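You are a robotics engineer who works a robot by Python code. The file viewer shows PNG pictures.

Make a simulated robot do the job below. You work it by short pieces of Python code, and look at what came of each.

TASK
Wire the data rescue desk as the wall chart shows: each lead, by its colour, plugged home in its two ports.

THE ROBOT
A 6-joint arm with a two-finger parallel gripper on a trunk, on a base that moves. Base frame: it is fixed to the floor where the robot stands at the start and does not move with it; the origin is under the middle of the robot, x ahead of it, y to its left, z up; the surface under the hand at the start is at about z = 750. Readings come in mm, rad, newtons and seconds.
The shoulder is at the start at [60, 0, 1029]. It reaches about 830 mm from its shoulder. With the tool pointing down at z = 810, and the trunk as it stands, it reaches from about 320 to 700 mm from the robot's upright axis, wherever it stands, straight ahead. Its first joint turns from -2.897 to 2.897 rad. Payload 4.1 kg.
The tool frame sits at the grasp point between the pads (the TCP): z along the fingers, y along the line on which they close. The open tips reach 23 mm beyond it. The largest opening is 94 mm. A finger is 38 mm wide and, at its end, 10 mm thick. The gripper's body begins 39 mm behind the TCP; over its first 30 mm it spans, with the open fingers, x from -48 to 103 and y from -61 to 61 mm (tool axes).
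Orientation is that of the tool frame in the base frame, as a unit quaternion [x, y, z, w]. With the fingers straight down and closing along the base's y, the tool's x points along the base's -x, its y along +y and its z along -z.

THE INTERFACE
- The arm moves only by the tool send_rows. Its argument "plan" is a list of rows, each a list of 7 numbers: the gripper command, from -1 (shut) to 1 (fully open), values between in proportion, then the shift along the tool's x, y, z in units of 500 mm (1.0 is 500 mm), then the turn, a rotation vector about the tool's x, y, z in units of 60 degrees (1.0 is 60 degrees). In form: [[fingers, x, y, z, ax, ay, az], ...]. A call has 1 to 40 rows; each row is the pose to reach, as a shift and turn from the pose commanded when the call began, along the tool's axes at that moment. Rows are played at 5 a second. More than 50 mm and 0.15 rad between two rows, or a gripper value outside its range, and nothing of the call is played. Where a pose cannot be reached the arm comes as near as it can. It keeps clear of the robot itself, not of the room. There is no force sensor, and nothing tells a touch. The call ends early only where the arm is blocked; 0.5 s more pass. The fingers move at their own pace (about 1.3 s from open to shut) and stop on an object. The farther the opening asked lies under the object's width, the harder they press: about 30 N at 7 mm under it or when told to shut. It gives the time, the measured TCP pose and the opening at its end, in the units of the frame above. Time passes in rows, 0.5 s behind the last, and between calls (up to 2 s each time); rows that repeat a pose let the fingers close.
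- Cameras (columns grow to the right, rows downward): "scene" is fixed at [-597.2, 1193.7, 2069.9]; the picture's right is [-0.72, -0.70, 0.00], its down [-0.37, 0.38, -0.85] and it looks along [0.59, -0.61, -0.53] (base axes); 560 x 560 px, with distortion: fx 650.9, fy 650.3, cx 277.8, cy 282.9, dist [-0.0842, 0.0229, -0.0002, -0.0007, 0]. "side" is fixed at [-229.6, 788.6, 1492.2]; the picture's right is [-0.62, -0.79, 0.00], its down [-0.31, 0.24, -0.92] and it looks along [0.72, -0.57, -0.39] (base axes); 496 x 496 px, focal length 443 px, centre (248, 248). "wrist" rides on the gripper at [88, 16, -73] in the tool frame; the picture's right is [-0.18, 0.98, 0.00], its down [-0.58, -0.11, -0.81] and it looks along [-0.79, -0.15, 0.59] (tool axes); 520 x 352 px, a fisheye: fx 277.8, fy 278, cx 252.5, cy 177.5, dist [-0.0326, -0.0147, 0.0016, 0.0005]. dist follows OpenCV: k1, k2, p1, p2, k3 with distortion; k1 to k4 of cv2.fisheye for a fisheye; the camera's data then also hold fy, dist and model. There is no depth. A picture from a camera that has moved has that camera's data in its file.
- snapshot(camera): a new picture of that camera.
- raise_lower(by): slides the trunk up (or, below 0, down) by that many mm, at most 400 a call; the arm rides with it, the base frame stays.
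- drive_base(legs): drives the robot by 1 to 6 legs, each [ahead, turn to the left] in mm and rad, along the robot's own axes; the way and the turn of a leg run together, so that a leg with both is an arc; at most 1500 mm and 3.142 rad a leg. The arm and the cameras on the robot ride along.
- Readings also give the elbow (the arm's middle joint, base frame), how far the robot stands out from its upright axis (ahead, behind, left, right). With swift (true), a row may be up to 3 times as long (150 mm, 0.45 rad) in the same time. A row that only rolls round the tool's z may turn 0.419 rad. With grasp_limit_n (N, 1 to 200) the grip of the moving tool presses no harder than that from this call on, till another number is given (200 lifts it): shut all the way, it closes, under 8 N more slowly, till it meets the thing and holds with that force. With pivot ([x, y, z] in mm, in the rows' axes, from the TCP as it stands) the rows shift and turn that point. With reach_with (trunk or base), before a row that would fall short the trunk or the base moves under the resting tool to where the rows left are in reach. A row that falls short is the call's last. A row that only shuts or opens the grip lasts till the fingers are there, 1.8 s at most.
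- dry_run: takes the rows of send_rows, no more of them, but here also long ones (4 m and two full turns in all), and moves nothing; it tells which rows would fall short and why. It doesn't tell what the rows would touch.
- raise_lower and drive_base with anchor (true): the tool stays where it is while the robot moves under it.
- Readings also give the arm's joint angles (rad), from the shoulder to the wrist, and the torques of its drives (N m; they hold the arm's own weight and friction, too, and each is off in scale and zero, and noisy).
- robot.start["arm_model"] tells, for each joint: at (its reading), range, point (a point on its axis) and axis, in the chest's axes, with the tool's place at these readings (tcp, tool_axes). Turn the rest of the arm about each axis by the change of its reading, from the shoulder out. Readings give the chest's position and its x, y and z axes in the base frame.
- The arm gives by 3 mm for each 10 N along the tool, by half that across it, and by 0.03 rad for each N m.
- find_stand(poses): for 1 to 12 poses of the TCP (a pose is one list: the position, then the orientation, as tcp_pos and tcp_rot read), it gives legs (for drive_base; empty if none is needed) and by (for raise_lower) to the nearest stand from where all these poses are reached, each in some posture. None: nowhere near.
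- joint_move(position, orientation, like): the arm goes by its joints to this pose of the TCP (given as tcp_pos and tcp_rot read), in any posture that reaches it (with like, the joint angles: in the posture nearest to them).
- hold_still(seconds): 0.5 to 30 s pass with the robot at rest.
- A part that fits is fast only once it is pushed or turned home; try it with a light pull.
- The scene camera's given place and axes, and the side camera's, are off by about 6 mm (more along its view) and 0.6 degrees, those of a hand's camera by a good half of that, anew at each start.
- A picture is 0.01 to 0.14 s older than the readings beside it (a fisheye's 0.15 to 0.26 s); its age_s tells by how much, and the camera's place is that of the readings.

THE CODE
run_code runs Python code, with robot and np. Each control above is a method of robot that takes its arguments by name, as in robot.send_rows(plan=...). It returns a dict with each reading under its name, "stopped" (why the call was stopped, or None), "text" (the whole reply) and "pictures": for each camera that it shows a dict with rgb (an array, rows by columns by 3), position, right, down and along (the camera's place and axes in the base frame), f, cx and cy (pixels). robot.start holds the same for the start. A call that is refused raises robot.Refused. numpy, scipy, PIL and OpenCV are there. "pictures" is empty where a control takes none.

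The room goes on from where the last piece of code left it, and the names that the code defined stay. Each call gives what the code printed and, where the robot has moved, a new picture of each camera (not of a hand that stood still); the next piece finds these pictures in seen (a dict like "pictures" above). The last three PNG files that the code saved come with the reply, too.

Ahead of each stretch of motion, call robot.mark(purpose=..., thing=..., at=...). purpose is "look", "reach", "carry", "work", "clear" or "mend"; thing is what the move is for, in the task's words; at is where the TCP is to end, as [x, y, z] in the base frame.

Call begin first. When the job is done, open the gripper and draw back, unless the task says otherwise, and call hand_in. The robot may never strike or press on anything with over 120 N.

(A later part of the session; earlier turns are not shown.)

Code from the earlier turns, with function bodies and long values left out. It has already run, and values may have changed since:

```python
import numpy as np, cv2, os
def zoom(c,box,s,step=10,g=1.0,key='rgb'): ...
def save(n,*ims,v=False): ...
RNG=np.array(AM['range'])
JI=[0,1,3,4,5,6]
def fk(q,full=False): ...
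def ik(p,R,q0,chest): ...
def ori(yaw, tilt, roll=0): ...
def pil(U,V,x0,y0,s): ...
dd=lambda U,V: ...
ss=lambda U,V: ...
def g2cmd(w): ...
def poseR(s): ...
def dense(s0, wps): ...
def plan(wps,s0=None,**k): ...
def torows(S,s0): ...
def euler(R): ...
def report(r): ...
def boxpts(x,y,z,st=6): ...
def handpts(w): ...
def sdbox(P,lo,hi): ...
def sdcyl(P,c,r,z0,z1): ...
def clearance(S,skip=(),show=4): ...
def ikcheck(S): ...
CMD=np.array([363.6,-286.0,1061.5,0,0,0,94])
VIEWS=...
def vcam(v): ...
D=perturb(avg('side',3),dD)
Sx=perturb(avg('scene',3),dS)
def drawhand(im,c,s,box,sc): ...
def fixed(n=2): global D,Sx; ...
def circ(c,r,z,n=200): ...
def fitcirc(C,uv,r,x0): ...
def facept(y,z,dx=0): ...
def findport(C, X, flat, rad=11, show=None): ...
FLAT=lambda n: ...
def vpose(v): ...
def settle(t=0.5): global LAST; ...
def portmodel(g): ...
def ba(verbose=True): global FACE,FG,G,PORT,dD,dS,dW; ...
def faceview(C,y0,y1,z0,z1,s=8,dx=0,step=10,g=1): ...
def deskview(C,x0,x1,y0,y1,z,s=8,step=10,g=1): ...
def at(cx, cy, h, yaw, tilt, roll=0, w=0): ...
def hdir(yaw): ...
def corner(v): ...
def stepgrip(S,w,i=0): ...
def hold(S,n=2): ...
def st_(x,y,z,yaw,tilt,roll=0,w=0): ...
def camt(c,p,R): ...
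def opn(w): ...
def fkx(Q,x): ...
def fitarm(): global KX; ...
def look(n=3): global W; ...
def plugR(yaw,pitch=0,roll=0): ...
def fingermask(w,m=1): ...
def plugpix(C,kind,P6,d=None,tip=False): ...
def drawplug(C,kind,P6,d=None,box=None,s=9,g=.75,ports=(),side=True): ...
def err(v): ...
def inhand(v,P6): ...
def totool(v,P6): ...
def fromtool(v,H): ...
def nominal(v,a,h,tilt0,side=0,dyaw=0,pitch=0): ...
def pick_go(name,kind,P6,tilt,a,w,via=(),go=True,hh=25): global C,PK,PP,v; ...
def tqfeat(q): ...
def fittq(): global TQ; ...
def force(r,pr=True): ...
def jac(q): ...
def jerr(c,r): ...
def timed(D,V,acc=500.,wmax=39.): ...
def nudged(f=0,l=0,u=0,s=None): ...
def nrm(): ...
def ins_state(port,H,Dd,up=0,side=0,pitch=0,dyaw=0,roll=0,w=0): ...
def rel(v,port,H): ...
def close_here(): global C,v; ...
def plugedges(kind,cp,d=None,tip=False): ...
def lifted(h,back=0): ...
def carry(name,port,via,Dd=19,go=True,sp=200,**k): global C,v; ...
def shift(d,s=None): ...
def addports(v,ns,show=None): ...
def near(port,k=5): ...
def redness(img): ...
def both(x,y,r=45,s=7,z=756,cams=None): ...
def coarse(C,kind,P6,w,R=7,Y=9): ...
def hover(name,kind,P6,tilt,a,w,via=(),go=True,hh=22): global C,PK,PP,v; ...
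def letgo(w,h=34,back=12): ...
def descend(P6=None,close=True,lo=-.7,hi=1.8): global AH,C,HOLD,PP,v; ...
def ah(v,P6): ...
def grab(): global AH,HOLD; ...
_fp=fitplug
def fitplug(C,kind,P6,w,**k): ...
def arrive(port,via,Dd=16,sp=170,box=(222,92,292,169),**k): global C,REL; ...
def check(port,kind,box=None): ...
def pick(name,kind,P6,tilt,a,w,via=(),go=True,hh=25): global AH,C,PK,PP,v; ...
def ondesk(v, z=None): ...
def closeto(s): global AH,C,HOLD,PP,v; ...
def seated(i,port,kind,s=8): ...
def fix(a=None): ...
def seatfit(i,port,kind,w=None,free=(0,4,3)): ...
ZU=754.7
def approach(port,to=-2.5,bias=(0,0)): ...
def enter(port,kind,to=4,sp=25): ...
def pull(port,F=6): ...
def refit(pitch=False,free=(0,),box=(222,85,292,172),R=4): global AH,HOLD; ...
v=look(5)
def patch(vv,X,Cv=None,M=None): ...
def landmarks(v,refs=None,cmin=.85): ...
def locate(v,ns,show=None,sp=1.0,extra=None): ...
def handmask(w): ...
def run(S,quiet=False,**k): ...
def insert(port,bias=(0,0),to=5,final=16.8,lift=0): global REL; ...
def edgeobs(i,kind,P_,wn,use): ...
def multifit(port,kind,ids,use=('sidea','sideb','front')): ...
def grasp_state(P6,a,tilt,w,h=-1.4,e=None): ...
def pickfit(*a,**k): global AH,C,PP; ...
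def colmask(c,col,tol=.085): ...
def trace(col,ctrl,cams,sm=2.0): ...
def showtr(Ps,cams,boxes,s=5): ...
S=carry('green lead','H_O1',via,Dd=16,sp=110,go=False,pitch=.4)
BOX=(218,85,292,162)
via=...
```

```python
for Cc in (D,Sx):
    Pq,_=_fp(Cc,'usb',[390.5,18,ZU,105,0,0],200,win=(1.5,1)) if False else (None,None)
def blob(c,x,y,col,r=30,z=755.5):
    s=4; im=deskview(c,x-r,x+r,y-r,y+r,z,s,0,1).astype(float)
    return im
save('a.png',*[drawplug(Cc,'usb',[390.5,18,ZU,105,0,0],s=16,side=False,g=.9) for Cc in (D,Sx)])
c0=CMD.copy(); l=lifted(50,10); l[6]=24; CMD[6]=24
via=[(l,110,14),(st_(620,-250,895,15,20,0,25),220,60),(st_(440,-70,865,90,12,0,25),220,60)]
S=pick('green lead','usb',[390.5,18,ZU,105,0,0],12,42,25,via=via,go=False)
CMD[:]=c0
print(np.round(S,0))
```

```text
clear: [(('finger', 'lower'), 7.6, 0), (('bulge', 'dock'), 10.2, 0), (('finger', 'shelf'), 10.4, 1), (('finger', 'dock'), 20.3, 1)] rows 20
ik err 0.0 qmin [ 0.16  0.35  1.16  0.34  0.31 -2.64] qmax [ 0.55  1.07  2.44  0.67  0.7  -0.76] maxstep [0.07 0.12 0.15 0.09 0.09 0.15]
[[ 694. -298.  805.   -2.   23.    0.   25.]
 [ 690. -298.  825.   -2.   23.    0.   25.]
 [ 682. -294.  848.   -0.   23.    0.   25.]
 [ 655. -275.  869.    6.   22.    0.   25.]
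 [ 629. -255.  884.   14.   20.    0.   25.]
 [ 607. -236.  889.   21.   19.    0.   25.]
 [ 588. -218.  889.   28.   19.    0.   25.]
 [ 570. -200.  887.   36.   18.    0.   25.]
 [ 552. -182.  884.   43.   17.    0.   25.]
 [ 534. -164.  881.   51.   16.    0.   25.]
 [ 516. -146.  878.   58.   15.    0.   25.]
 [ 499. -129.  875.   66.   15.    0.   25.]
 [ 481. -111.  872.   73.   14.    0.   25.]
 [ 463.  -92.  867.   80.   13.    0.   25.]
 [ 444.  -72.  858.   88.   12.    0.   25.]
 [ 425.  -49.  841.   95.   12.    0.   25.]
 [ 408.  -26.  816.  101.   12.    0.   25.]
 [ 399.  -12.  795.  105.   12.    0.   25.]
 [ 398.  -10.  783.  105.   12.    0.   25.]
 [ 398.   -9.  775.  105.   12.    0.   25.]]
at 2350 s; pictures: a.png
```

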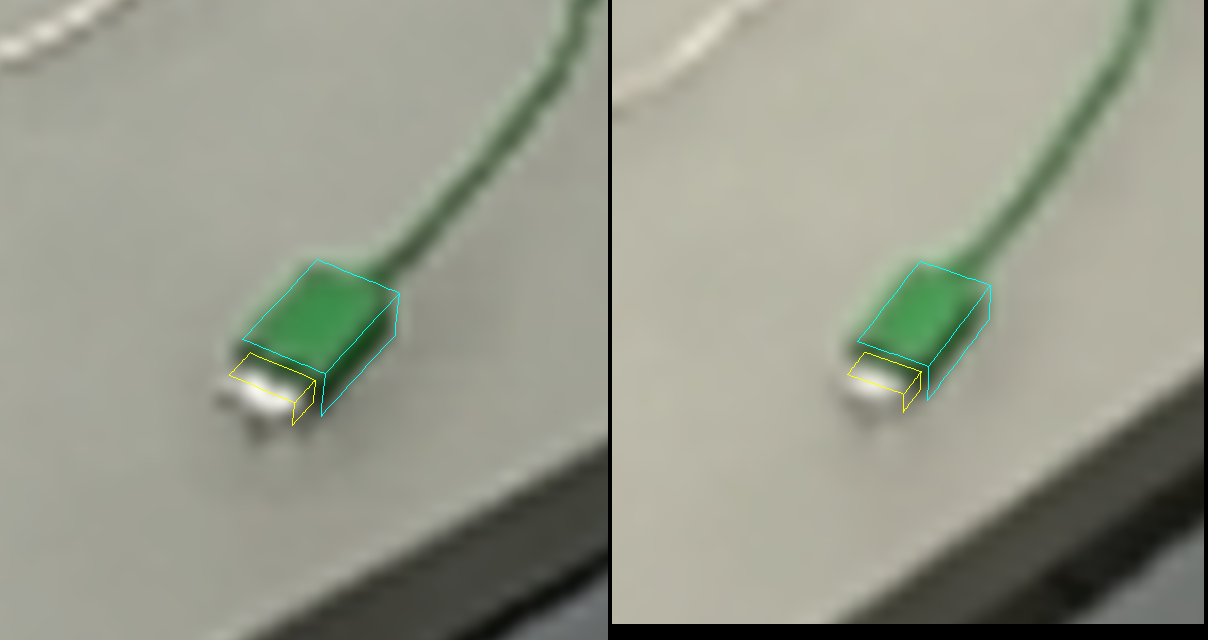

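```python
print(RNG[JI] if hasattr(RNG,'shape') else RNG)
r=robot.dry_run(plan=[[float(x) for x in row] for row in torows(S,CMD)]); print(r['text'][:600])
for tl,a in ((12,42),(12,41),(14,41),(16,40),(22.5,38.5)):
    H=nominal(v,a,4.55,tl)
    for p in ('CHIP','DOCK'):
        s=ins_state(p,H,0); print(tl,a,p,np.round(s,1),end=' '); clearance([s]); ikcheck([s])
```

```text
[[-2.86234  2.86234]
 [-1.46608  2.05949]
 [ 0.03491  2.56563]
 [-2.86234  2.86234]
 [-2.00713  2.00713]
 [-3.00197  3.00197]]
every row is in reach
12 42 CHIP [ 704.6 -143.6  875.3   -1.6   12.     0.     0. ] clear: [(('finger', 'chip'), 6.7, 0), (('finger', 'shelf'), 25.4, 0), (('rail', 'chip'), 26.8, 0), (('bulge', 'chip'), 34.0, 0)] rows 1
ik err 0.0 qmin [ 0.26  0.86  1.3   0.07  0.78 -0.27] qmax [ 0.26  0.86  1.3   0.07  0.78 -0.27] maxstep 0
12 42 DOCK [ 700.2 -293.3  875.3   -1.6   12.     0.     0. ] clear: [(('finger', 'dock'), 7.0, 0), (('finger', 'shelf'), 25.4, 0), (('rail', 'dock'), 27.0, 0), (('bulge', 'dock'), 34.1, 0)] rows 1
ik err 0.0 qmin [ 0.5   1.05  0.94  0.11  0.97 -0.53] qmax [ 0.5   1.05  0.94  0.11  0.97 -0.53] maxstep 0
12 41 CHIP [ 705.6 -143.6  875.3   -1.6   12.     0.     0. ] clear: [(('finger', 'chip'), 5.7, 0), (('finger', 'shelf'), 25.2, 0), (('rail', 'chip'), 26.4, 0), (('bulge', 'chip'), 33.8, 0)] rows 1
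ik err 0.0 qmin [ 0.26  0.86  1.3   0.07  0.78 -0.27] qmax [ 0.26  0.86  1.3   0.07  0.78 -0.27] maxstep 0
12 41 DOCK [ 701.2 -293.3  875.3   -1.6   12.     0.     0. ] clear: [(('finger', 'dock'), 6.0, 0), (('finger', 'shelf'), 25.3, 0), (('rail', 'dock'), 26.5, 0), (('bulge', 'dock'), 33.9, 0)] rows 1
ik err 0.0 qmin [ 0.5   1.05  0.93  0.11  0.97 -0.53] qmax [ 0.5   1.05  0.93  0.11  0.97 -0.53] maxstep 0
14 41 CHIP [ 704.7 -143.6  875.8   -1.6   14.     0.     0. ] clear: [(('finger', 'chip'), 6.0, 0), (('finger', 'shelf'), 26.4, 0), (('rail', 'chip'), 28.5, 0), (('bulge', 'chip'), 35.6, 0)] rows 1
ik err 0.0 qmin [ 0.26  0.84  1.34  0.08  0.73 -0.29] qmax [ 0.26  0.84  1.34  0.08  0.73 -0.29] maxstep 0
14 41 DOCK [ 700.3 -293.3  875.8   -1.6   14.     0.     0. ] clear: [(('finger', 'dock'), 6.3, 0), (('finger', 'shelf'), 26.4, 0), (('rail', 'dock'), 28.6, 0), (('bulge', 'dock'), 35.7, 0)] rows 1
ik err 0.0 qmin [ 0.5   1.03  0.99  0.14  0.92 -0.55] qmax [ 0.5   1.03  0.99  0.14  0.92 -0.55] maxstep 0
16 40 CHIP [ 704.7 -143.6  876.2   -1.6   16.     0.     0. ] clear: [(('finger', 'chip'), 5.4, 0), (('finger', 'shelf'), 27.1, 0), (('rail', 'chip'), 30.0, 0), (('bulge', 'chip'), 37.2, 0)] rows 1
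ik err 0.0 qmin [ 0.26  0.82  1.37  0.1   0.68 -0.31] qmax [ 0.26  0.82  1.37  0.1   0.68 -0.31] maxstep 0
16 40 DOCK [ 700.3 -293.3  876.2   -1.6   16.     0.     0. ] clear: [(('finger', 'dock'), 5.7, 0), (('finger', 'shelf'), 27.2, 0), (('rail', 'dock'), 30.2, 0), (('bulge', 'dock'), 37.3, 0)] rows 1
ik err 0.0 qmin [ 0.51  1.01  1.03  0.17  0.87 -0.57] qmax [ 0.51  1.01  1.03  0.17  0.87 -0.57] maxstep 0
22.5 38.5 CHIP [ 703.1 -143.6  877.4   -1.6   22.5    0.     0. ] clear: [(('finger', 'chip'), 5.3, 0), (('finger', 'shelf'), 29.7, 0), (('rail', 'chip'), 36.0, 0), (('finger', 'lower'), 40.5, 0)] rows 1
ik err 0.0 qmin [ 0.27  0.78  1.48  0.19  0.51 -0.39] qmax [ 0.27  0.78  1.48  0.19  0.51 -0.39] maxstep 0
22.5 38.5 DOCK [ 698.7 -293.3  877.4   -1.6   22.5    0.     0. ] clear: [(('finger', 'dock'), 5.6, 0), (('finger', 'shelf'), 29.8, 0), (('rail', 'dock'), 36.2, 0), (('finger', 'lower'), 40.6, 0)] rows 1
ik err 0.0 qmin [ 0.52  0.95  1.16  0.29  0.71 -0.68] qmax [ 0.52  0.95  1.16  0.29  0.71 -0.68] maxstep 0
at 2350 s; pictures: scene, wrist, side
```

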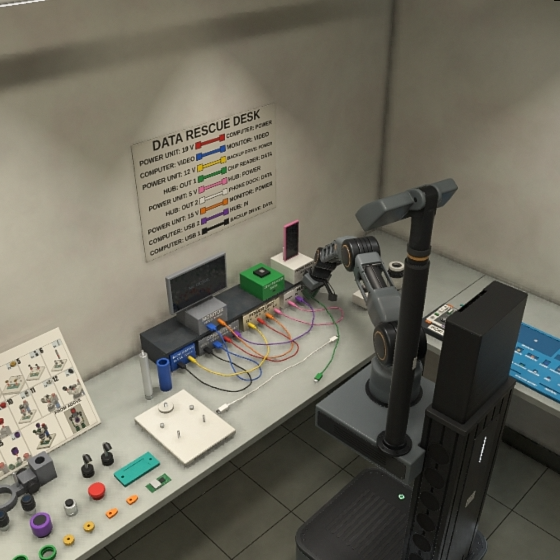

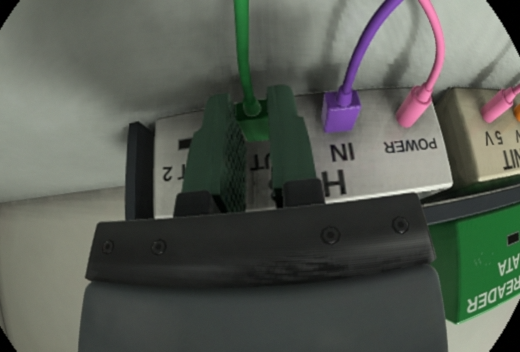

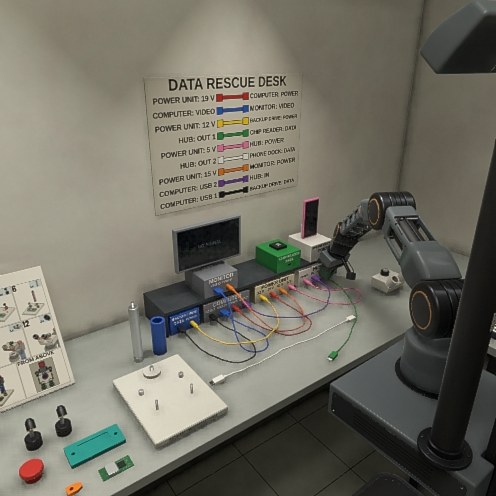

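```python
via=[letgo(24,50,10),(st_(620,-250,895,15,20,0,25),220,60),(st_(440,-70,865,90,12,0,25),220,60)]
pickfit('green lead','usb',[391.3,19,ZU,105,0,0],12,42,25,via=via)
fixed(2); save('b.png',zoom(D,(130,255,400,410),5,0,.85))
```

```text
clear: [(('finger', 'lower'), 7.6, 0), (('bulge', 'dock'), 10.2, 0), (('finger', 'shelf'), 10.4, 1), (('finger', 'dock'), 20.3, 1)] rows 20
ik err 0.0 qmin [ 0.15  0.36  1.15  0.34  0.31 -2.64] qmax [ 0.55  1.08  2.43  0.67  0.7  -0.76] maxstep [0.07 0.12 0.15 0.09 0.09 0.15]
t 2355.5 stopped None | tcp [399.   -9.8 775.6] [ 1.0511e+02  1.1870e+01 -2.0000e-02] open 24.8 | read-cmd [ 0.4 -1.6  0.3] [ 0.11 -0.13 -0.02] | q [ 0.159  0.552  2.423  0.648  0.314 -2.623] tq [-0.01 -9.96 -1.66 -0.11  0.26 -0.02]
view 123 cam-cmd [-1.1 -1.1  1.3] fk-cmd [-1.9 -1.5  1.4] [ 0.   -0.29  0.17]
force on hand ~ [0.7 0.  1.4] res [-0.01  0.54  0.45 -0.05  0.04]
plug [388.63  20.03 754.7  105.93   0.     0.  ] {} {'rear': (12, 0.01), 'front': (9, 0.08), 'sidea': (12, -0.29), 'posta': (4, 0.34), 'bottoma': (3, -0.02), 'sideb': (12, 0.21), 'postb': (4, -0.12), 'lowb': (10, 0.1), 'fpostb': (4, -0.29), 'bottomb': (3, 0.08)}
a,side,h,tilt,dyaw [44.77 -0.    4.34 11.71  0.92] corner z 750.36
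dz -0.21
plug [388.71  19.75 754.7  105.84   0.     0.  ] {} {'rear': (12, 0.01), 'front': (9, 0.14), 'sidea': (12, -0.25), 'posta': (4, 0.41), 'bottoma': (3, -0.1), 'sideb': (12, 0.2), 'postb': (4, -0.14), 'lowb': (9, 0.08), 'fpostb': (4, -0.3), 'bottomb': (3, 0.1)}
a,side,h,tilt,dyaw [ 4.448e+01 -1.000e-02  4.550e+00  1.171e+01  8.400e-01] corner z 750.15
at 2355 s; pictures: scene, wrist, side, a.png, b.png
```

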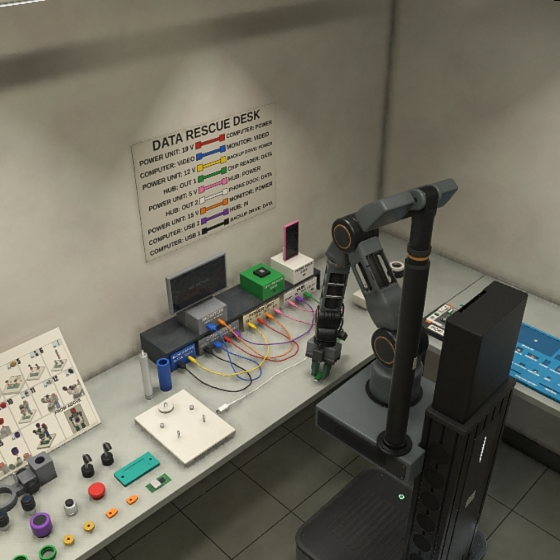

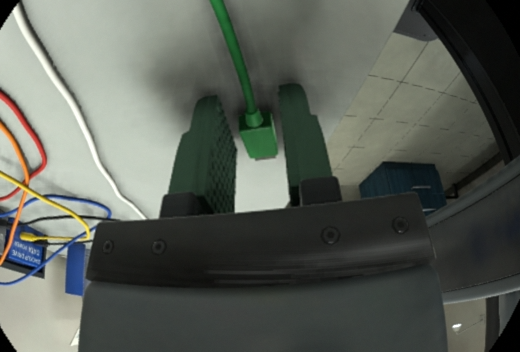

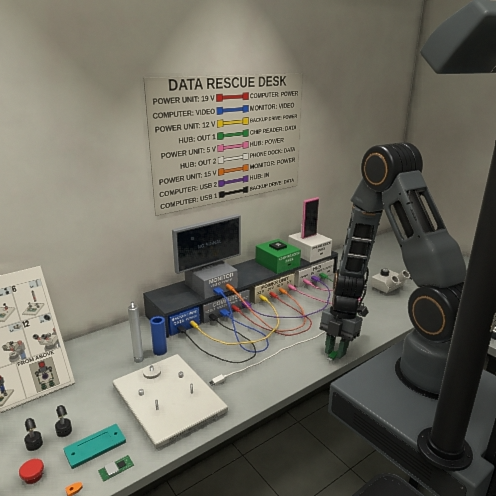

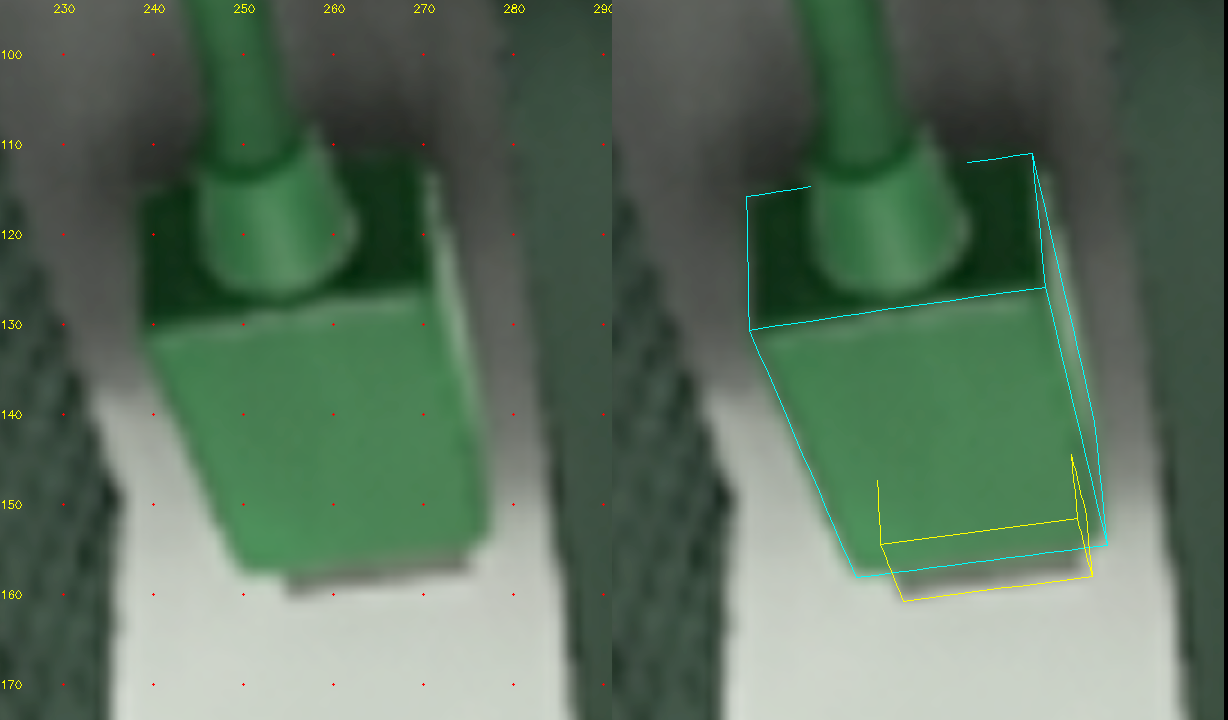

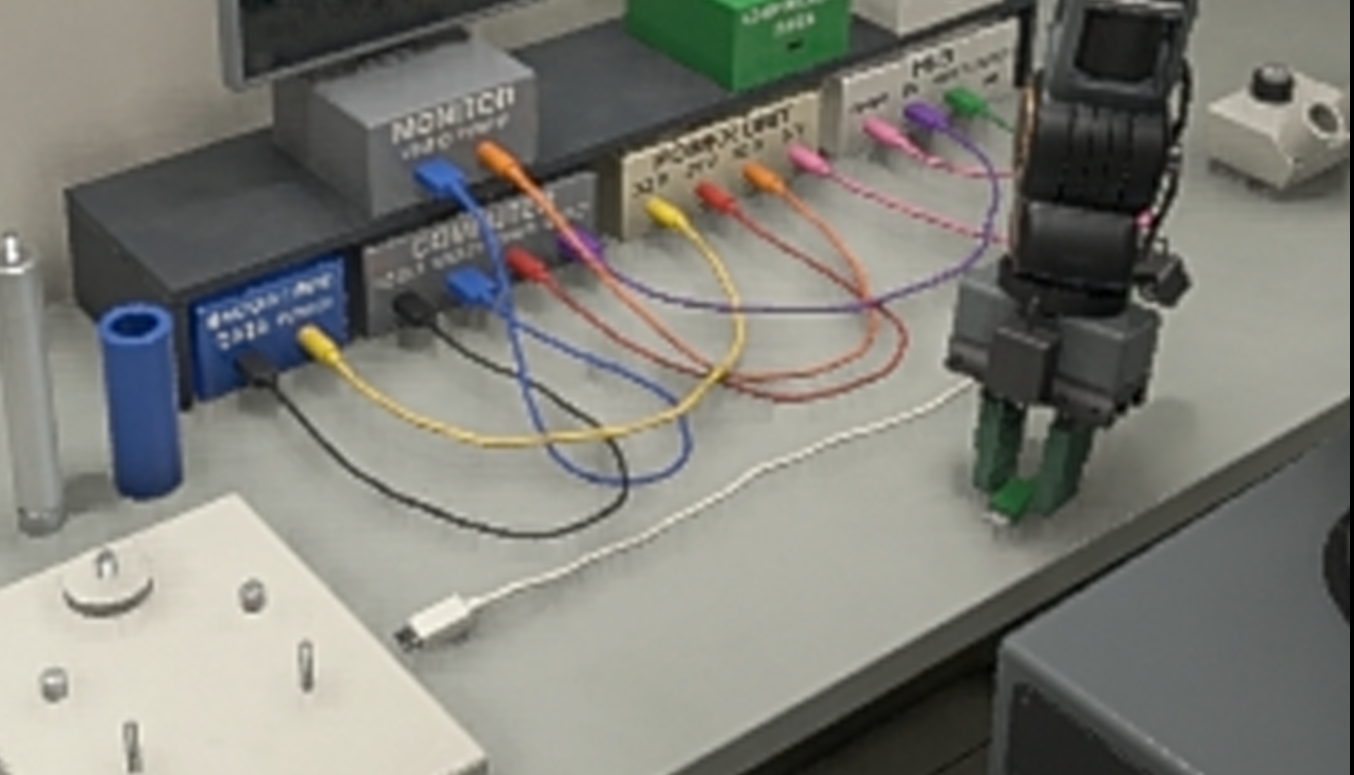

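```python
closeto(fix(42))
via=[(lifted(55,8),110,25),(st_(455,-22,880,65,12,0,0),160,50),(st_(560,-60,905,10,12,0,0),170,50),(st_(635,-132,892,-1.6,12,0,0),140,30)]
S=carry('green lead','CHIP',via,Dd=16,sp=110,go=False,pitch=.4); print(np.round(S))
```

```text
t 2356.8 stopped None | tcp [399.4  -7.1 776.2] [1.061e+02 1.189e+01 4.000e-02] open 14.9 | read-cmd [ 1.1 -1.4  0.9] [ 0.27 -0.11  0.04] | q [ 0.148  0.552  2.423  0.646  0.316 -2.628] tq [ 0.34 -9.26 -0.78 -0.21  0.46  0.04]
view 124 cam-cmd [ 0.1 -1.3  0.8] fk-cmd [-1.9 -0.8  1.4] [ 0.2  -0.21  0.18]
force on hand ~ [2.7 0.8 1.8] res [ 0.34  1.24  1.33 -0.15  0.23]
dz -0.24
a,side,h,tilt,dyaw [41.34  0.08  4.55 11.79 -0.2 ] corner z 750.15
refit da 0.6 g 2.57 -> a 41.94 h 4.55 tilt 11.79
clear: [(('finger', 'table'), 6.0, 0), (('finger', 'chip'), 22.7, 22), (('finger', 'shelf'), 30.6, 22), (('rail', 'chip'), 36.8, 22)] rows 23
ik err 0.0 qmin [ 0.15  0.27  1.39  0.07  0.33 -2.6 ] qmax [ 0.27  0.81  2.44  0.63  0.73 -0.29] maxstep [0.03 0.08 0.1  0.1  0.06 0.17]
[[ 399.   -7.  783.  106.   12.    0.    0.]
 [ 399.  -10.  803.  106.   12.    0.    0.]
 [ 403.  -13.  824.  104.   12.    0.    0.]
 [ 411.  -15.  839.   98.   12.    0.    0.]
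 [ 421.  -17.  849.   90.   12.    0.    0.]
 [ 432.  -18.  859.   83.   12.    0.    0.]
 [ 443.  -21.  867.   75.   12.    0.    0.]
 [ 454.  -24.  874.   67.   12.    0.    0.]
 [ 467.  -27.  880.   60.   12.    0.    0.]
 [ 480.  -31.  885.   52.   12.    0.    0.]
 [ 494.  -36.  889.   45.   12.    0.    0.]
 [ 508.  -41.  893.   37.   12.    0.    0.]
 [ 523.  -47.  896.   30.   12.    0.    0.]
 [ 539.  -54.  899.   22.   12.    0.    0.]
 [ 558.  -65.  901.   14.   12.    0.    0.]
 [ 580.  -80.  901.    8.   12.    0.    0.]
 [ 600.  -99.  898.    4.   12.    0.    0.]
 [ 620. -117.  895.    1.   12.    0.    0.]
 [ 639. -132.  890.   -1.   12.    0.    0.]
 [ 658. -140.  883.   -2.   12.    0.    0.]
 [ 673. -142.  878.   -2.   12.    0.    0.]
 [ 683. -143.  876.   -2.   12.    0.    0.]
 [ 689. -143.  875.   -2.   12.    0.    0.]]
at 2357 s; pictures: scene, wrist, side, a.png
```

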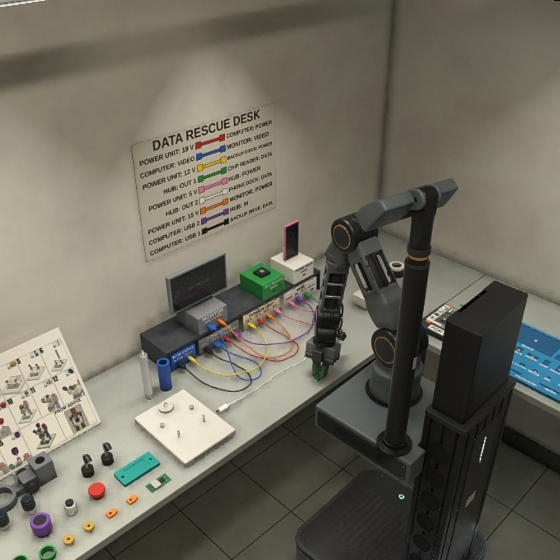

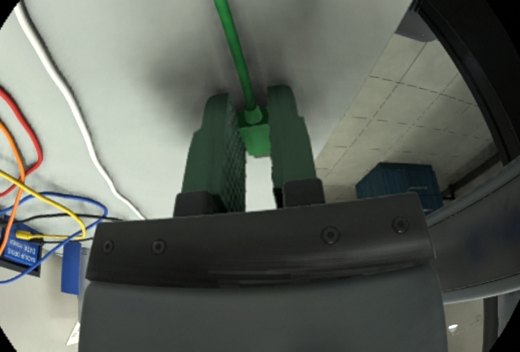

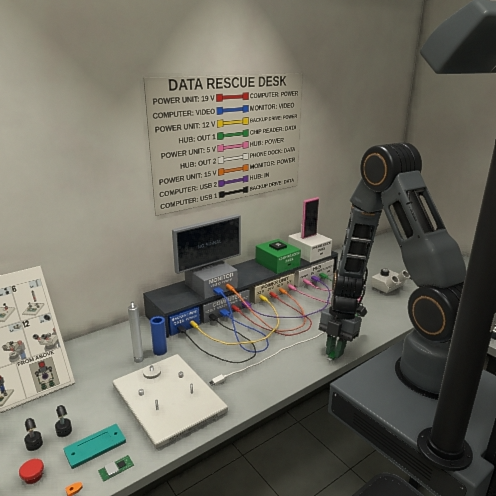

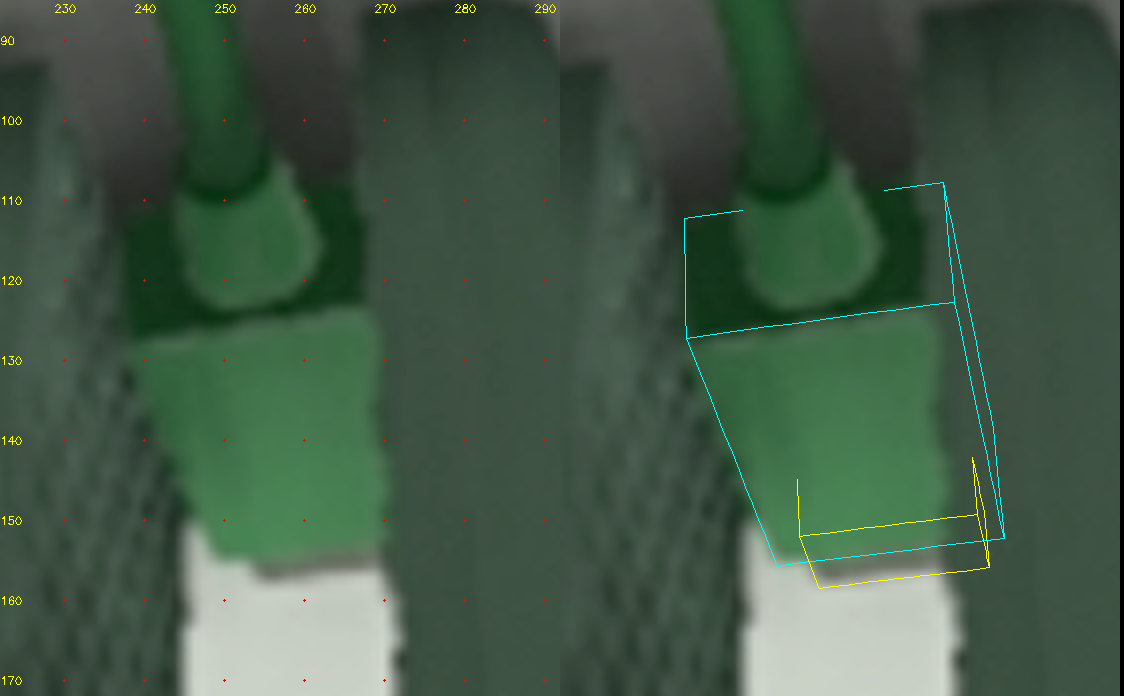

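```python
BOX=(218,95,292,175)
arrive('CHIP',via,sp=110,box=BOX,pitch=.4)
```

```text
clear: [(('finger', 'table'), 6.0, 0), (('finger', 'chip'), 22.7, 22), (('finger', 'shelf'), 30.6, 22), (('rail', 'chip'), 36.8, 22)] rows 23
ik err 0.0 qmin [ 0.15  0.27  1.39  0.07  0.33 -2.6 ] qmax [ 0.27  0.81  2.44  0.63  0.73 -0.29] maxstep [0.03 0.08 0.1  0.1  0.06 0.17]
t 2362.4 stopped None | tcp [ 689.6 -143.5  874.6] [-1.37 12.06  0.14] open 14.9 | read-cmd [ 1.  -0.3 -0.5] [ 0.21 -0.13  0.14] | q [ 0.265  0.815  1.388  0.077  0.738 -0.293] tq [ 2.800e-01 -1.795e+01 -6.920e+00 -1.300e-01 -2.200e-01 -1.000e-02]
view 125 cam-cmd [ 0.5  0.5 -0.7] fk-cmd [ 0.   0.3 -1.8] [ 0.22 -0.24  0.14]
DOCK [ 0.68 -0.7 ] | 
located: dp [ 0.3  -0.82  0.4 ] dr [ 0.01 -0.01 -0.04] ports 1 [[-0.1, 0.2]] labels 30 rms 0.12
tip rel. port: along -6.72 left -0.37 up -1.48 | yaw 0.19 pitch 0.17 roll 0.15
force on hand ~ [ 0.2  0.5 -0.6] res [ 0.28 -0.37 -0.16 -0.09 -0.03]
at 2362 s; pictures: scene, wrist, side, a.png, b.png
```

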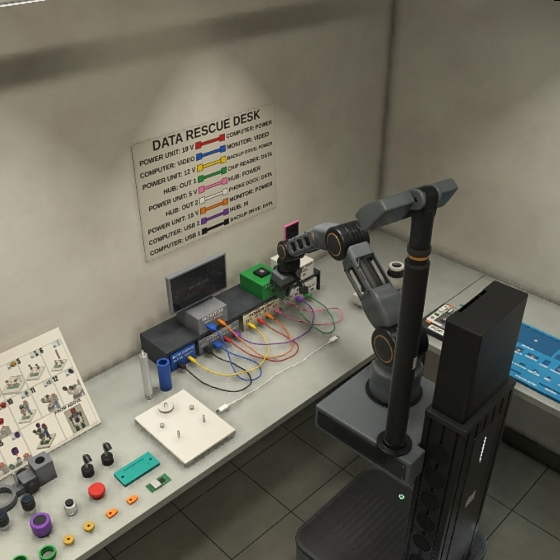

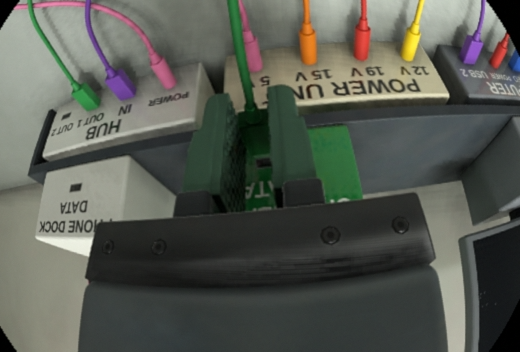

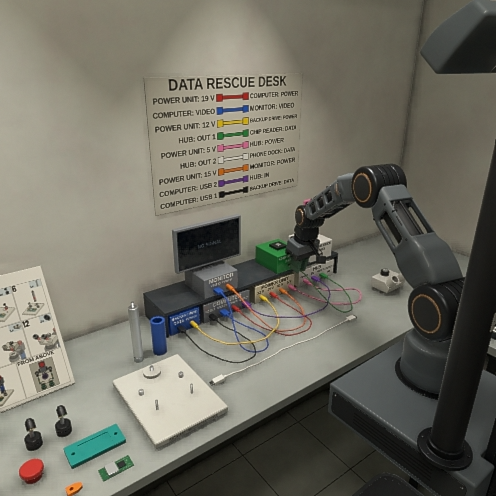

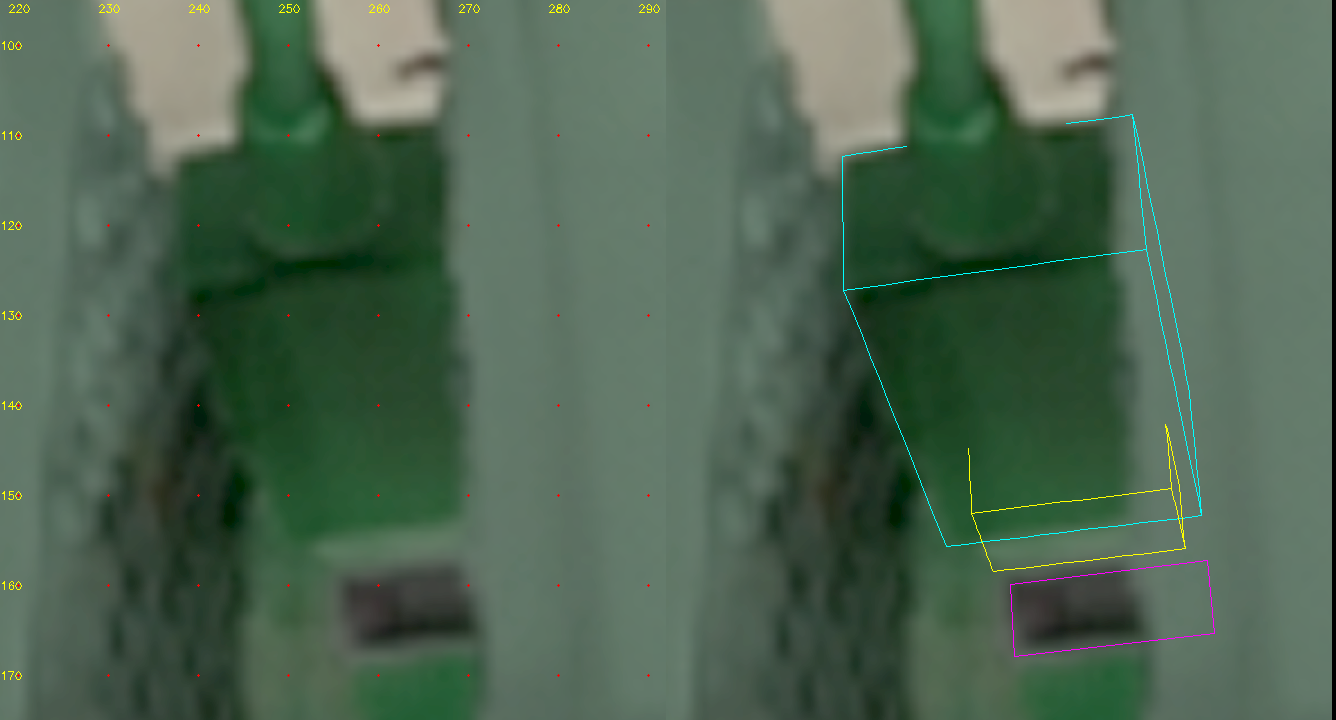

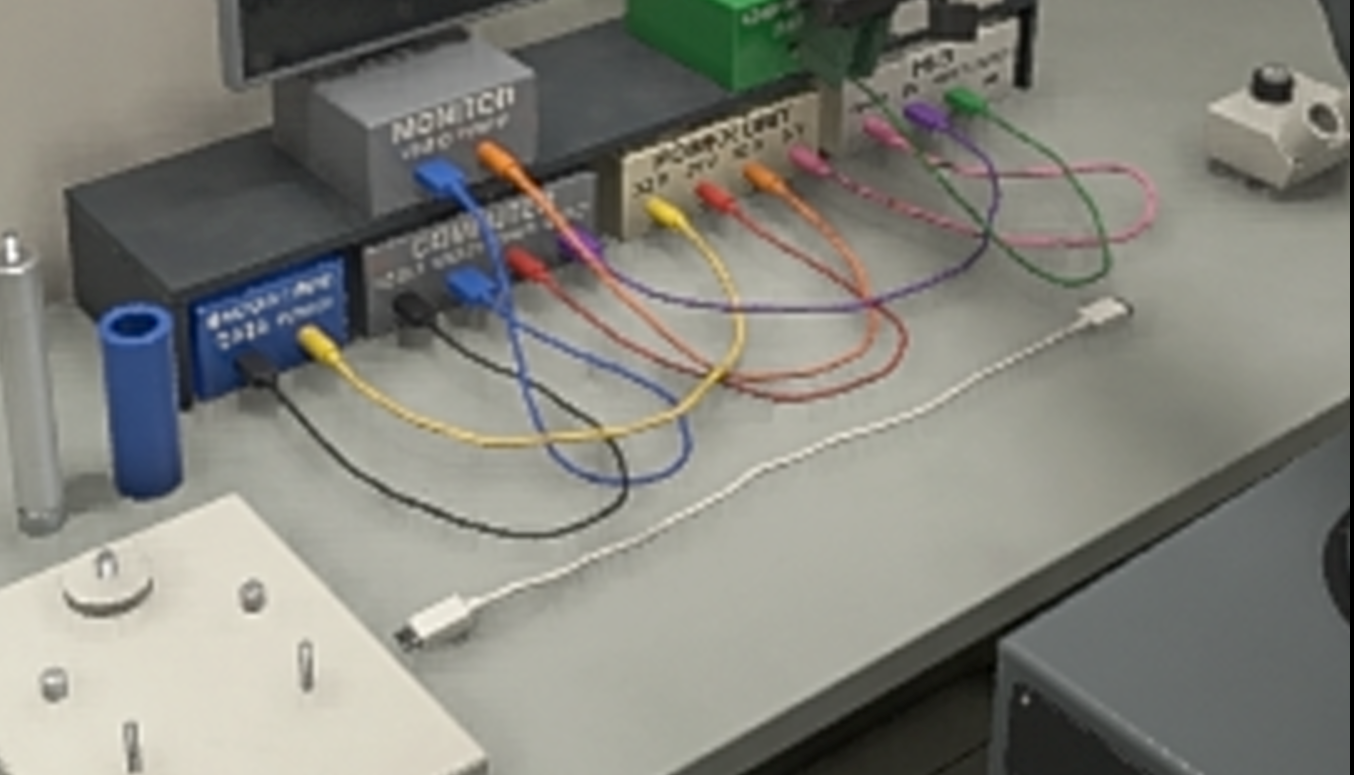

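```python
approach('CHIP',to=-2.5,bias=(.25,.1))
```

```text
t 2363.5 stopped None | tcp [ 692.8 -143.9  875.6] [-1.37 12.06  0.14] open 14.9 | read-cmd [-0.  -1.2 -1.1] [ 0.21 -0.13  0.14] | q [ 0.264  0.824  1.365  0.075  0.75  -0.288] tq [  0.34 -17.81  -6.83  -0.1   -0.17   0.  ]
view 126 cam-cmd [ 0.2 -0.1 -1.9] fk-cmd [ 0.2 -0.9 -1.5] [ 0.11 -0.14  0.11]
DOCK [-0.59 -0.08] | 
located: dp [ 0.05  0.45 -0.22] dr [-0.    0.    0.01] ports 1 [[-0.0, 0.3]] labels 32 rms 0.11
tip rel. port: along -2.62 left 0.27 up -0.14 | yaw 0.12 pitch 0.26 roll 0.11
force on hand ~ [ 0.4  0.5 -0.2] res [ 0.34 -0.1  -0.01 -0.06  0.03]
at 2364 s; pictures: scene, wrist, side, a.png
```

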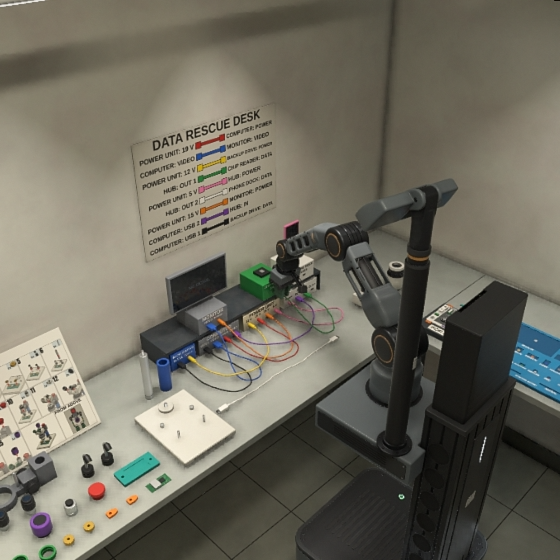

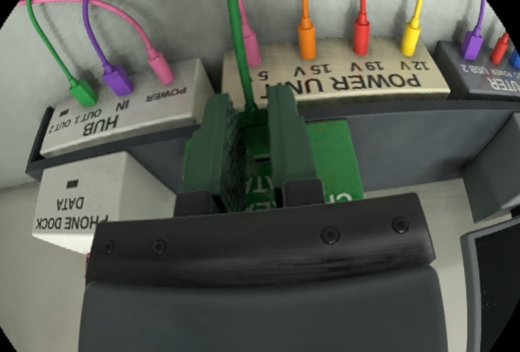

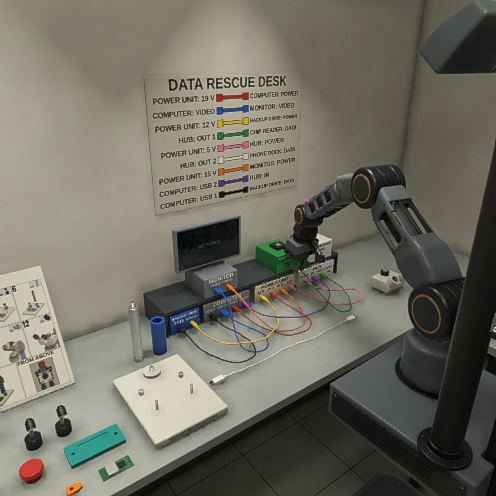

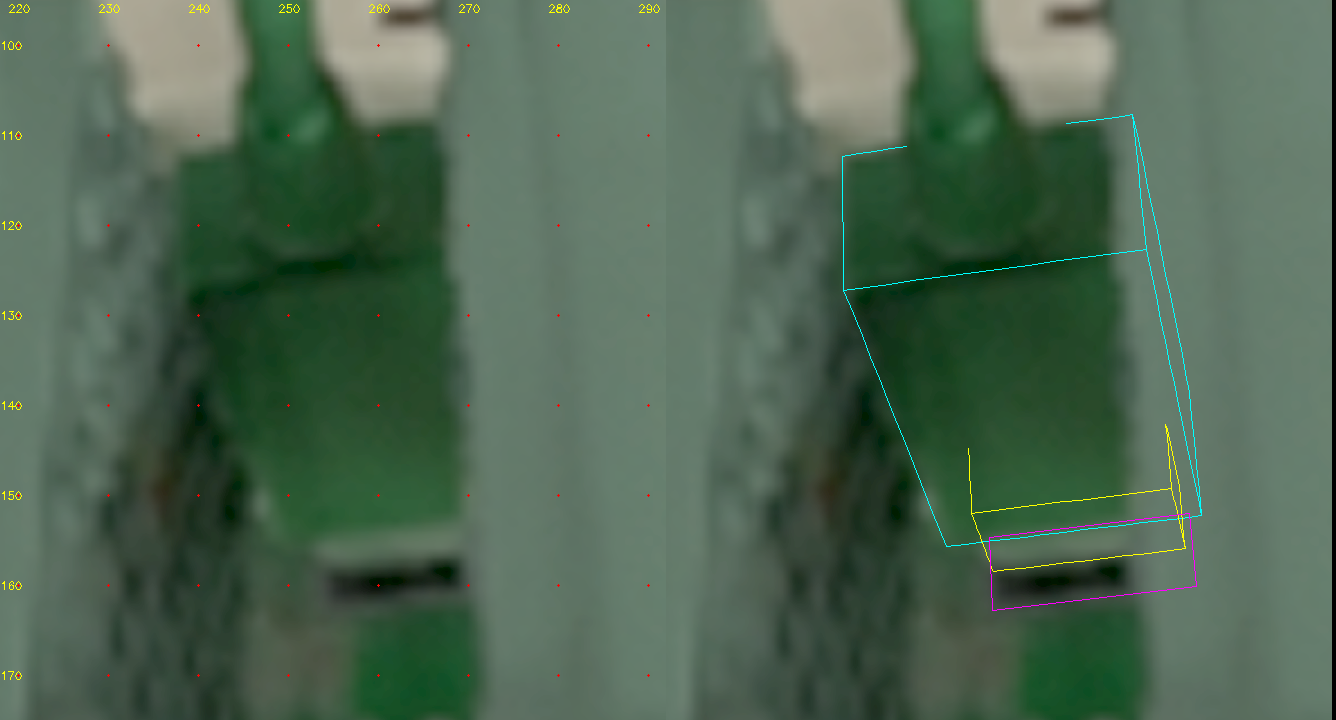

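```python
insert('CHIP',bias=(.25,.1),to=4.5,final=17)
fixed(3); save('b.png',*both(490,-185,r=60,s=5))
```

```text
t 2364.7 stopped None | tcp [ 698.7 -143.6  876. ] [-1.49 11.71  0.04] open 14.9 | read-cmd [-1.3 -0.7 -0.9] [ 0.08 -0.48  0.04] | q [ 0.26   0.846  1.321  0.07   0.777 -0.281] tq [ -0.52 -19.    -8.99   0.05  -1.21   0.  ]
view 127 cam-cmd [-0.4 -0.3 -2. ] fk-cmd [ 0.  -0.5 -1. ] [ 0.2  -0.45  0.1 ]
DOCK [1.79 1.47] | 
located: dp [-1.11 -0.19 -0.91] dr [ 0.04  0.   -0.05] ports 1 [[-0.1, 0.3]] labels 31 rms 0.14
tip rel. port: along 3.11 left 0.05 up -0.34 | yaw 0.16 pitch -0.06 roll 0.14
force on hand ~ [-6.   0.7 -0.3] res [-0.52 -1.04 -2.1   0.09 -1.02]
t 2366.4 stopped None | tcp [ 704.5 -143.2  875.6] [-1.48 10.91  0.14] open 14.9 | read-cmd [-8.   0.  -1.3] [ 0.09 -1.28  0.14] | q [ 0.257  0.88   1.26   0.066  0.82  -0.272] tq [-1.300e+00 -2.040e+01 -1.366e+01  3.600e-01 -4.270e+00 -1.000e-02]
view 128 cam-cmd [-7.7 -0.8 -1.3] fk-cmd [-4.9 -0.4 -2.3] [ 0.13 -1.36  0.32]
DOCK [2.96 0.06] | 
located: dp [-2.08 -0.21  0.83] dr [-0.02  0.    0.01] ports 1 [[-0.1, 0.4]] labels 30 rms 0.14
tip rel. port: along 9.36 left 0.01 up -0.49 | yaw 0.15 pitch -0.96 roll 0.3
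force on hand ~ [-23.8   3.7   2.9] res [-1.3  -2.1  -6.71  0.4  -4.1 ]
t 2367.8 stopped None | tcp [ 705.4 -143.1  874.6] [-1.48 12.29  0.16] open 14.9 | read-cmd [ 3.9 -0.2 -2.3] [0.09 0.1  0.16] | q [ 0.258  0.855  1.307  0.073  0.771 -0.281] tq [  1.05 -18.19  -5.64  -0.31   1.09  -0.03]
view 129 cam-cmd [ 2.4  0.2 -2.5] fk-cmd [ 3.  -0.1 -1.4] [0.2  0.19 0.08]
DOCK [0.83 0.6 ] | 
located: dp [ 0.02 -0.72 -0.81] dr [ 0.01  0.   -0.04] ports 1 [[-0.1, 0.3]] labels 30 rms 0.13
tip rel. port: along 9.03 left 0.01 up -0.24 | yaw 0.16 pitch 0.58 roll 0.09
force on hand ~ [ 7.8 -0.1 -2.6] res [ 1.05 -0.12  1.29 -0.27  1.3 ]
HOME
at 2368 s; pictures: scene, wrist, side, b.png
```

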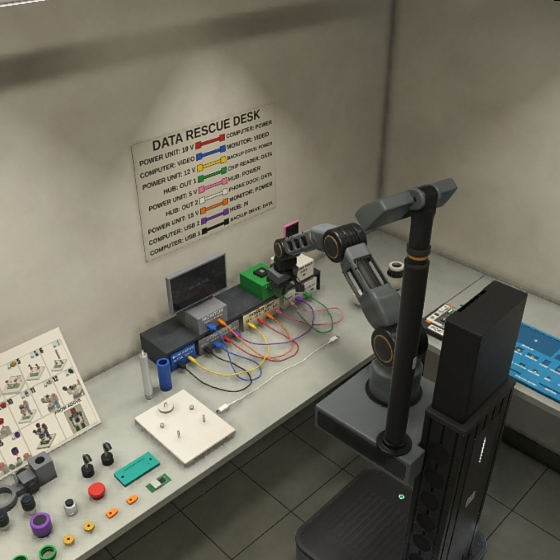

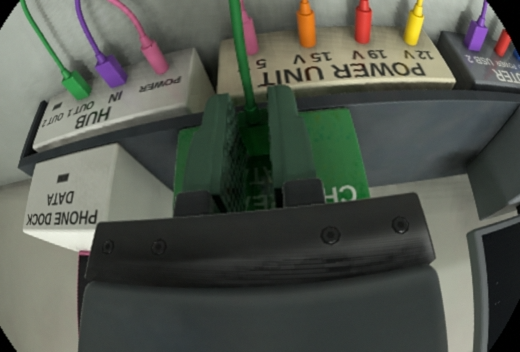

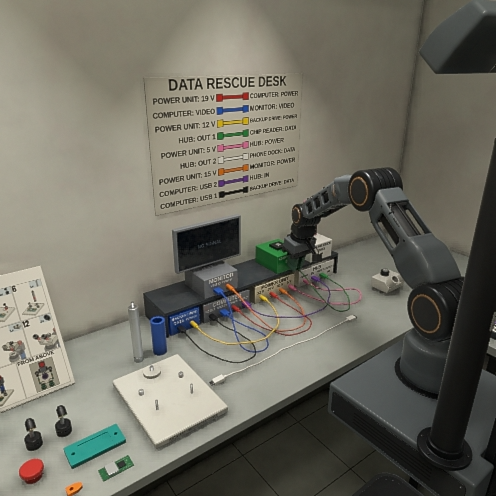

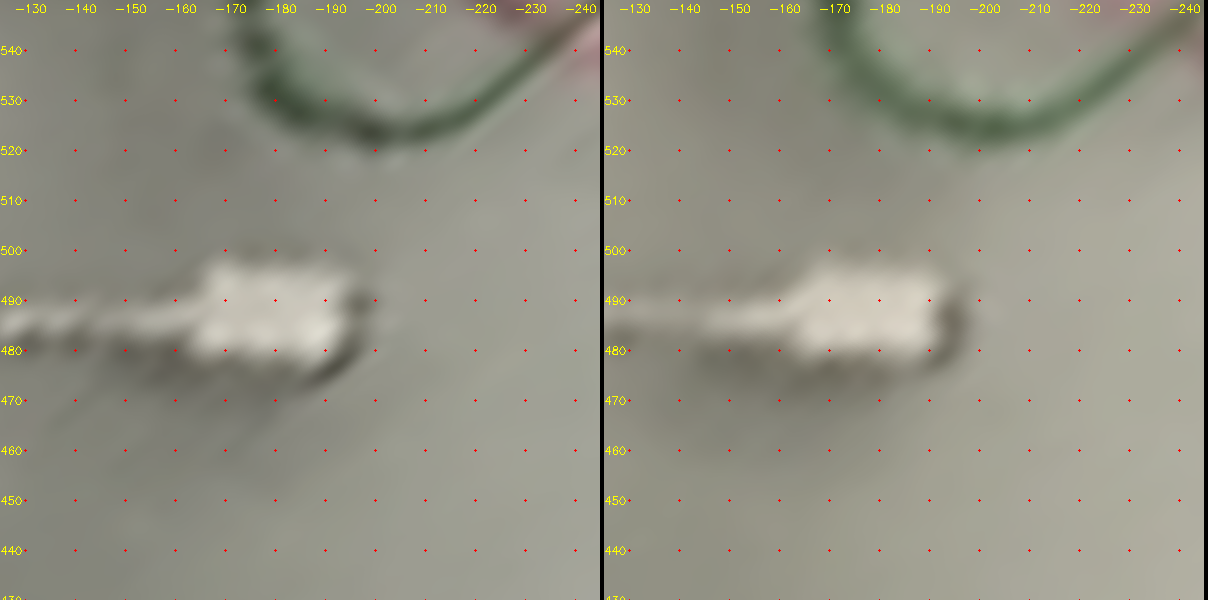

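```python
for i in (125,126,129): seatfit(i,'H_O1','usb'); seatfit(i,'H_IN','usb')
save('a.png',*[zoom(VIEWS[k]['c'],(235,100,285,185),9,10,.45) for k in (127,128,129)])
save('b.png',seated(126,'H_O1','usb'),seated(126,'H_IN','usb'))
for i in (60,61,105,106):
    Cv=vcam(VIEWS[i]); print(i,end=' ')
    try: _fp(Cv,'usb',coarse(Cv,'usb',[485,-194,ZU,-90,0,0],VIEWS[i]['r']['opening'],R=4,Y=6),VIEWS[i]['r']['opening'],win=(2,1.5,1))
    except Exception as e: print(e)
save('c.png',*[drawplug(Cc,'usb',[485.5,-192.5,ZU,-90,0,0],s=16,side=False,g=1) for Cc in (D,Sx)])
```

```text
plug [ 7.2862e+02 -2.9871e+02  7.7131e+02 -7.4000e-01  2.8000e+00  0.0000e+00] {} {'rear': (11, 0.1), 'front': (12, -0.03), 'sidea': (12, 0.01), 'posta': (4, -0.04), 'bottoma': (2, 0.23), 'sideb': (12, 0.07), 'postb': (2, -0.56), 'lowb': (12, 0.03), 'fpostb': (4, -0.05), 'bottomb': (3, 0.02)}
    125 H_O1 gap -0.13 dz 0.0 yaw 0.8 pitch 2.8
plug [ 729.67 -257.73  771.31   -1.7     0.93    0.  ] {} {'rear': (12, -0.02), 'front': (12, 0.0), 'sidea': (12, -0.14), 'posta': (4, 0.18), 'bottoma': (2, -0.56), 'sideb': (12, 0.11), 'postb': (1, -1.04), 'lowb': (12, 0.16), 'fpostb': (4, -0.13), 'bottomb': (3, -0.14)}
    125 H_IN gap -0.04 dz 0.0 yaw -0.1 pitch 0.9
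plug [ 728.52 -298.71  771.31   -0.84    3.09    0.  ] {} {'rear': (11, 0.27), 'front': (12, -0.07), 'sidea': (12, 0.0), 'posta': (4, 0.11), 'bottoma': (2, 0.48), 'sideb': (12, 0.06), 'postb': (2, -0.92), 'lowb': (12, 0.05), 'fpostb': (4, -0.16), 'bottomb': (3, 0.25)}
    126 H_O1 gap -0.03 dz 0.0 yaw 0.7 pitch 3.1
plug [ 729.66 -257.73  771.31   -1.94    1.07    0.  ] {} {'rear': (11, 0.02), 'front': (12, -0.03), 'sidea': (12, -0.12), 'posta': (4, 0.1), 'bottoma': (2, -0.69), 'sideb': (12, 0.09), 'postb': (2, -0.91), 'lowb': (12, 0.11), 'fpostb': (4, -0.17), 'bottomb': (3, 0.05)}
    126 H_IN gap -0.04 dz 0.0 yaw -0.4 pitch 1.1
plug [ 7.2887e+02 -2.9871e+02  7.7131e+02  5.9000e-01  4.5100e+00  0.0000e+00] {} {'rear': (9, 0.23), 'front': (12, -0.09), 'sidea': (12, -0.0), 'posta': (4, -0.02), 'bottoma': (2, 0.65), 'sideb': (12, 0.06), 'postb': (2, -0.67), 'lowb': (12, -0.0), 'fpostb': (4, -0.07), 'bottomb': (3, 0.23)}
    129 H_O1 gap -0.37 dz 0.0 yaw 2.2 pitch 4.5
plug [ 729.8  -257.73  771.31   -2.09    0.98    0.  ] {} {'rear': (11, 0.02), 'front': (12, -0.03), 'sidea': (12, -0.09), 'posta': (4, 0.05), 'bottoma': (1, -0.82), 'sideb': (12, 0.09), 'lowb': (12, 0.15), 'fpostb': (4, -0.21), 'bottomb': (3, -0.02)}
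    129 H_IN gap -0.18 dz 0.0 yaw -0.5 pitch 1.0
60 plug [ 483.62 -190.16  754.7   -92.23    0.      0.  ] {} {'rear': (11, 0.29), 'front': (12, -0.64), 'sidea': (12, -0.2), 'posta': (3, -0.19), 'lowa': (12, 0.16), 'fposta': (4, 0.05), 'bottoma': (3, 0.29), 'postb': (1, 0.17), 'bottomb': (2, -0.24)}
61 plug [ 483.58 -189.26  754.7   -92.7     0.      0.  ] {} {'rear': (11, 0.17), 'front': (12, -0.18), 'sidea': (11, -0.3), 'posta': (3, -0.43), 'lowa': (12, -0.12), 'fposta': (4, 0.03), 'bottoma': (3, -0.09), 'sideb': (10, 0.81), 'postb': (1, 0.98), 'bottomb': (3, -0.19)}
105 plug [ 483.23 -190.29  754.7   -89.3     0.      0.  ] {} {'rear': (1, -0.53), 'front': (11, -0.07), 'sidea': (12, 0.02), 'posta': (4, 0.66), 'lowa': (9, -0.26), 'fposta': (2, 0.55), 'sideb': (9, 0.62)}
106 plug [ 483.39 -190.14  754.7   -87.9     0.      0.  ] {} {'rear': (1, -0.17), 'front': (11, -0.09), 'sidea': (11, 0.07), 'posta': (4, 0.41), 'lowa': (10, -0.1), 'fposta': (2, 0.15), 'sideb': (6, 0.63)}
at 2368 s; pictures: a.png, b.png, c.png
```

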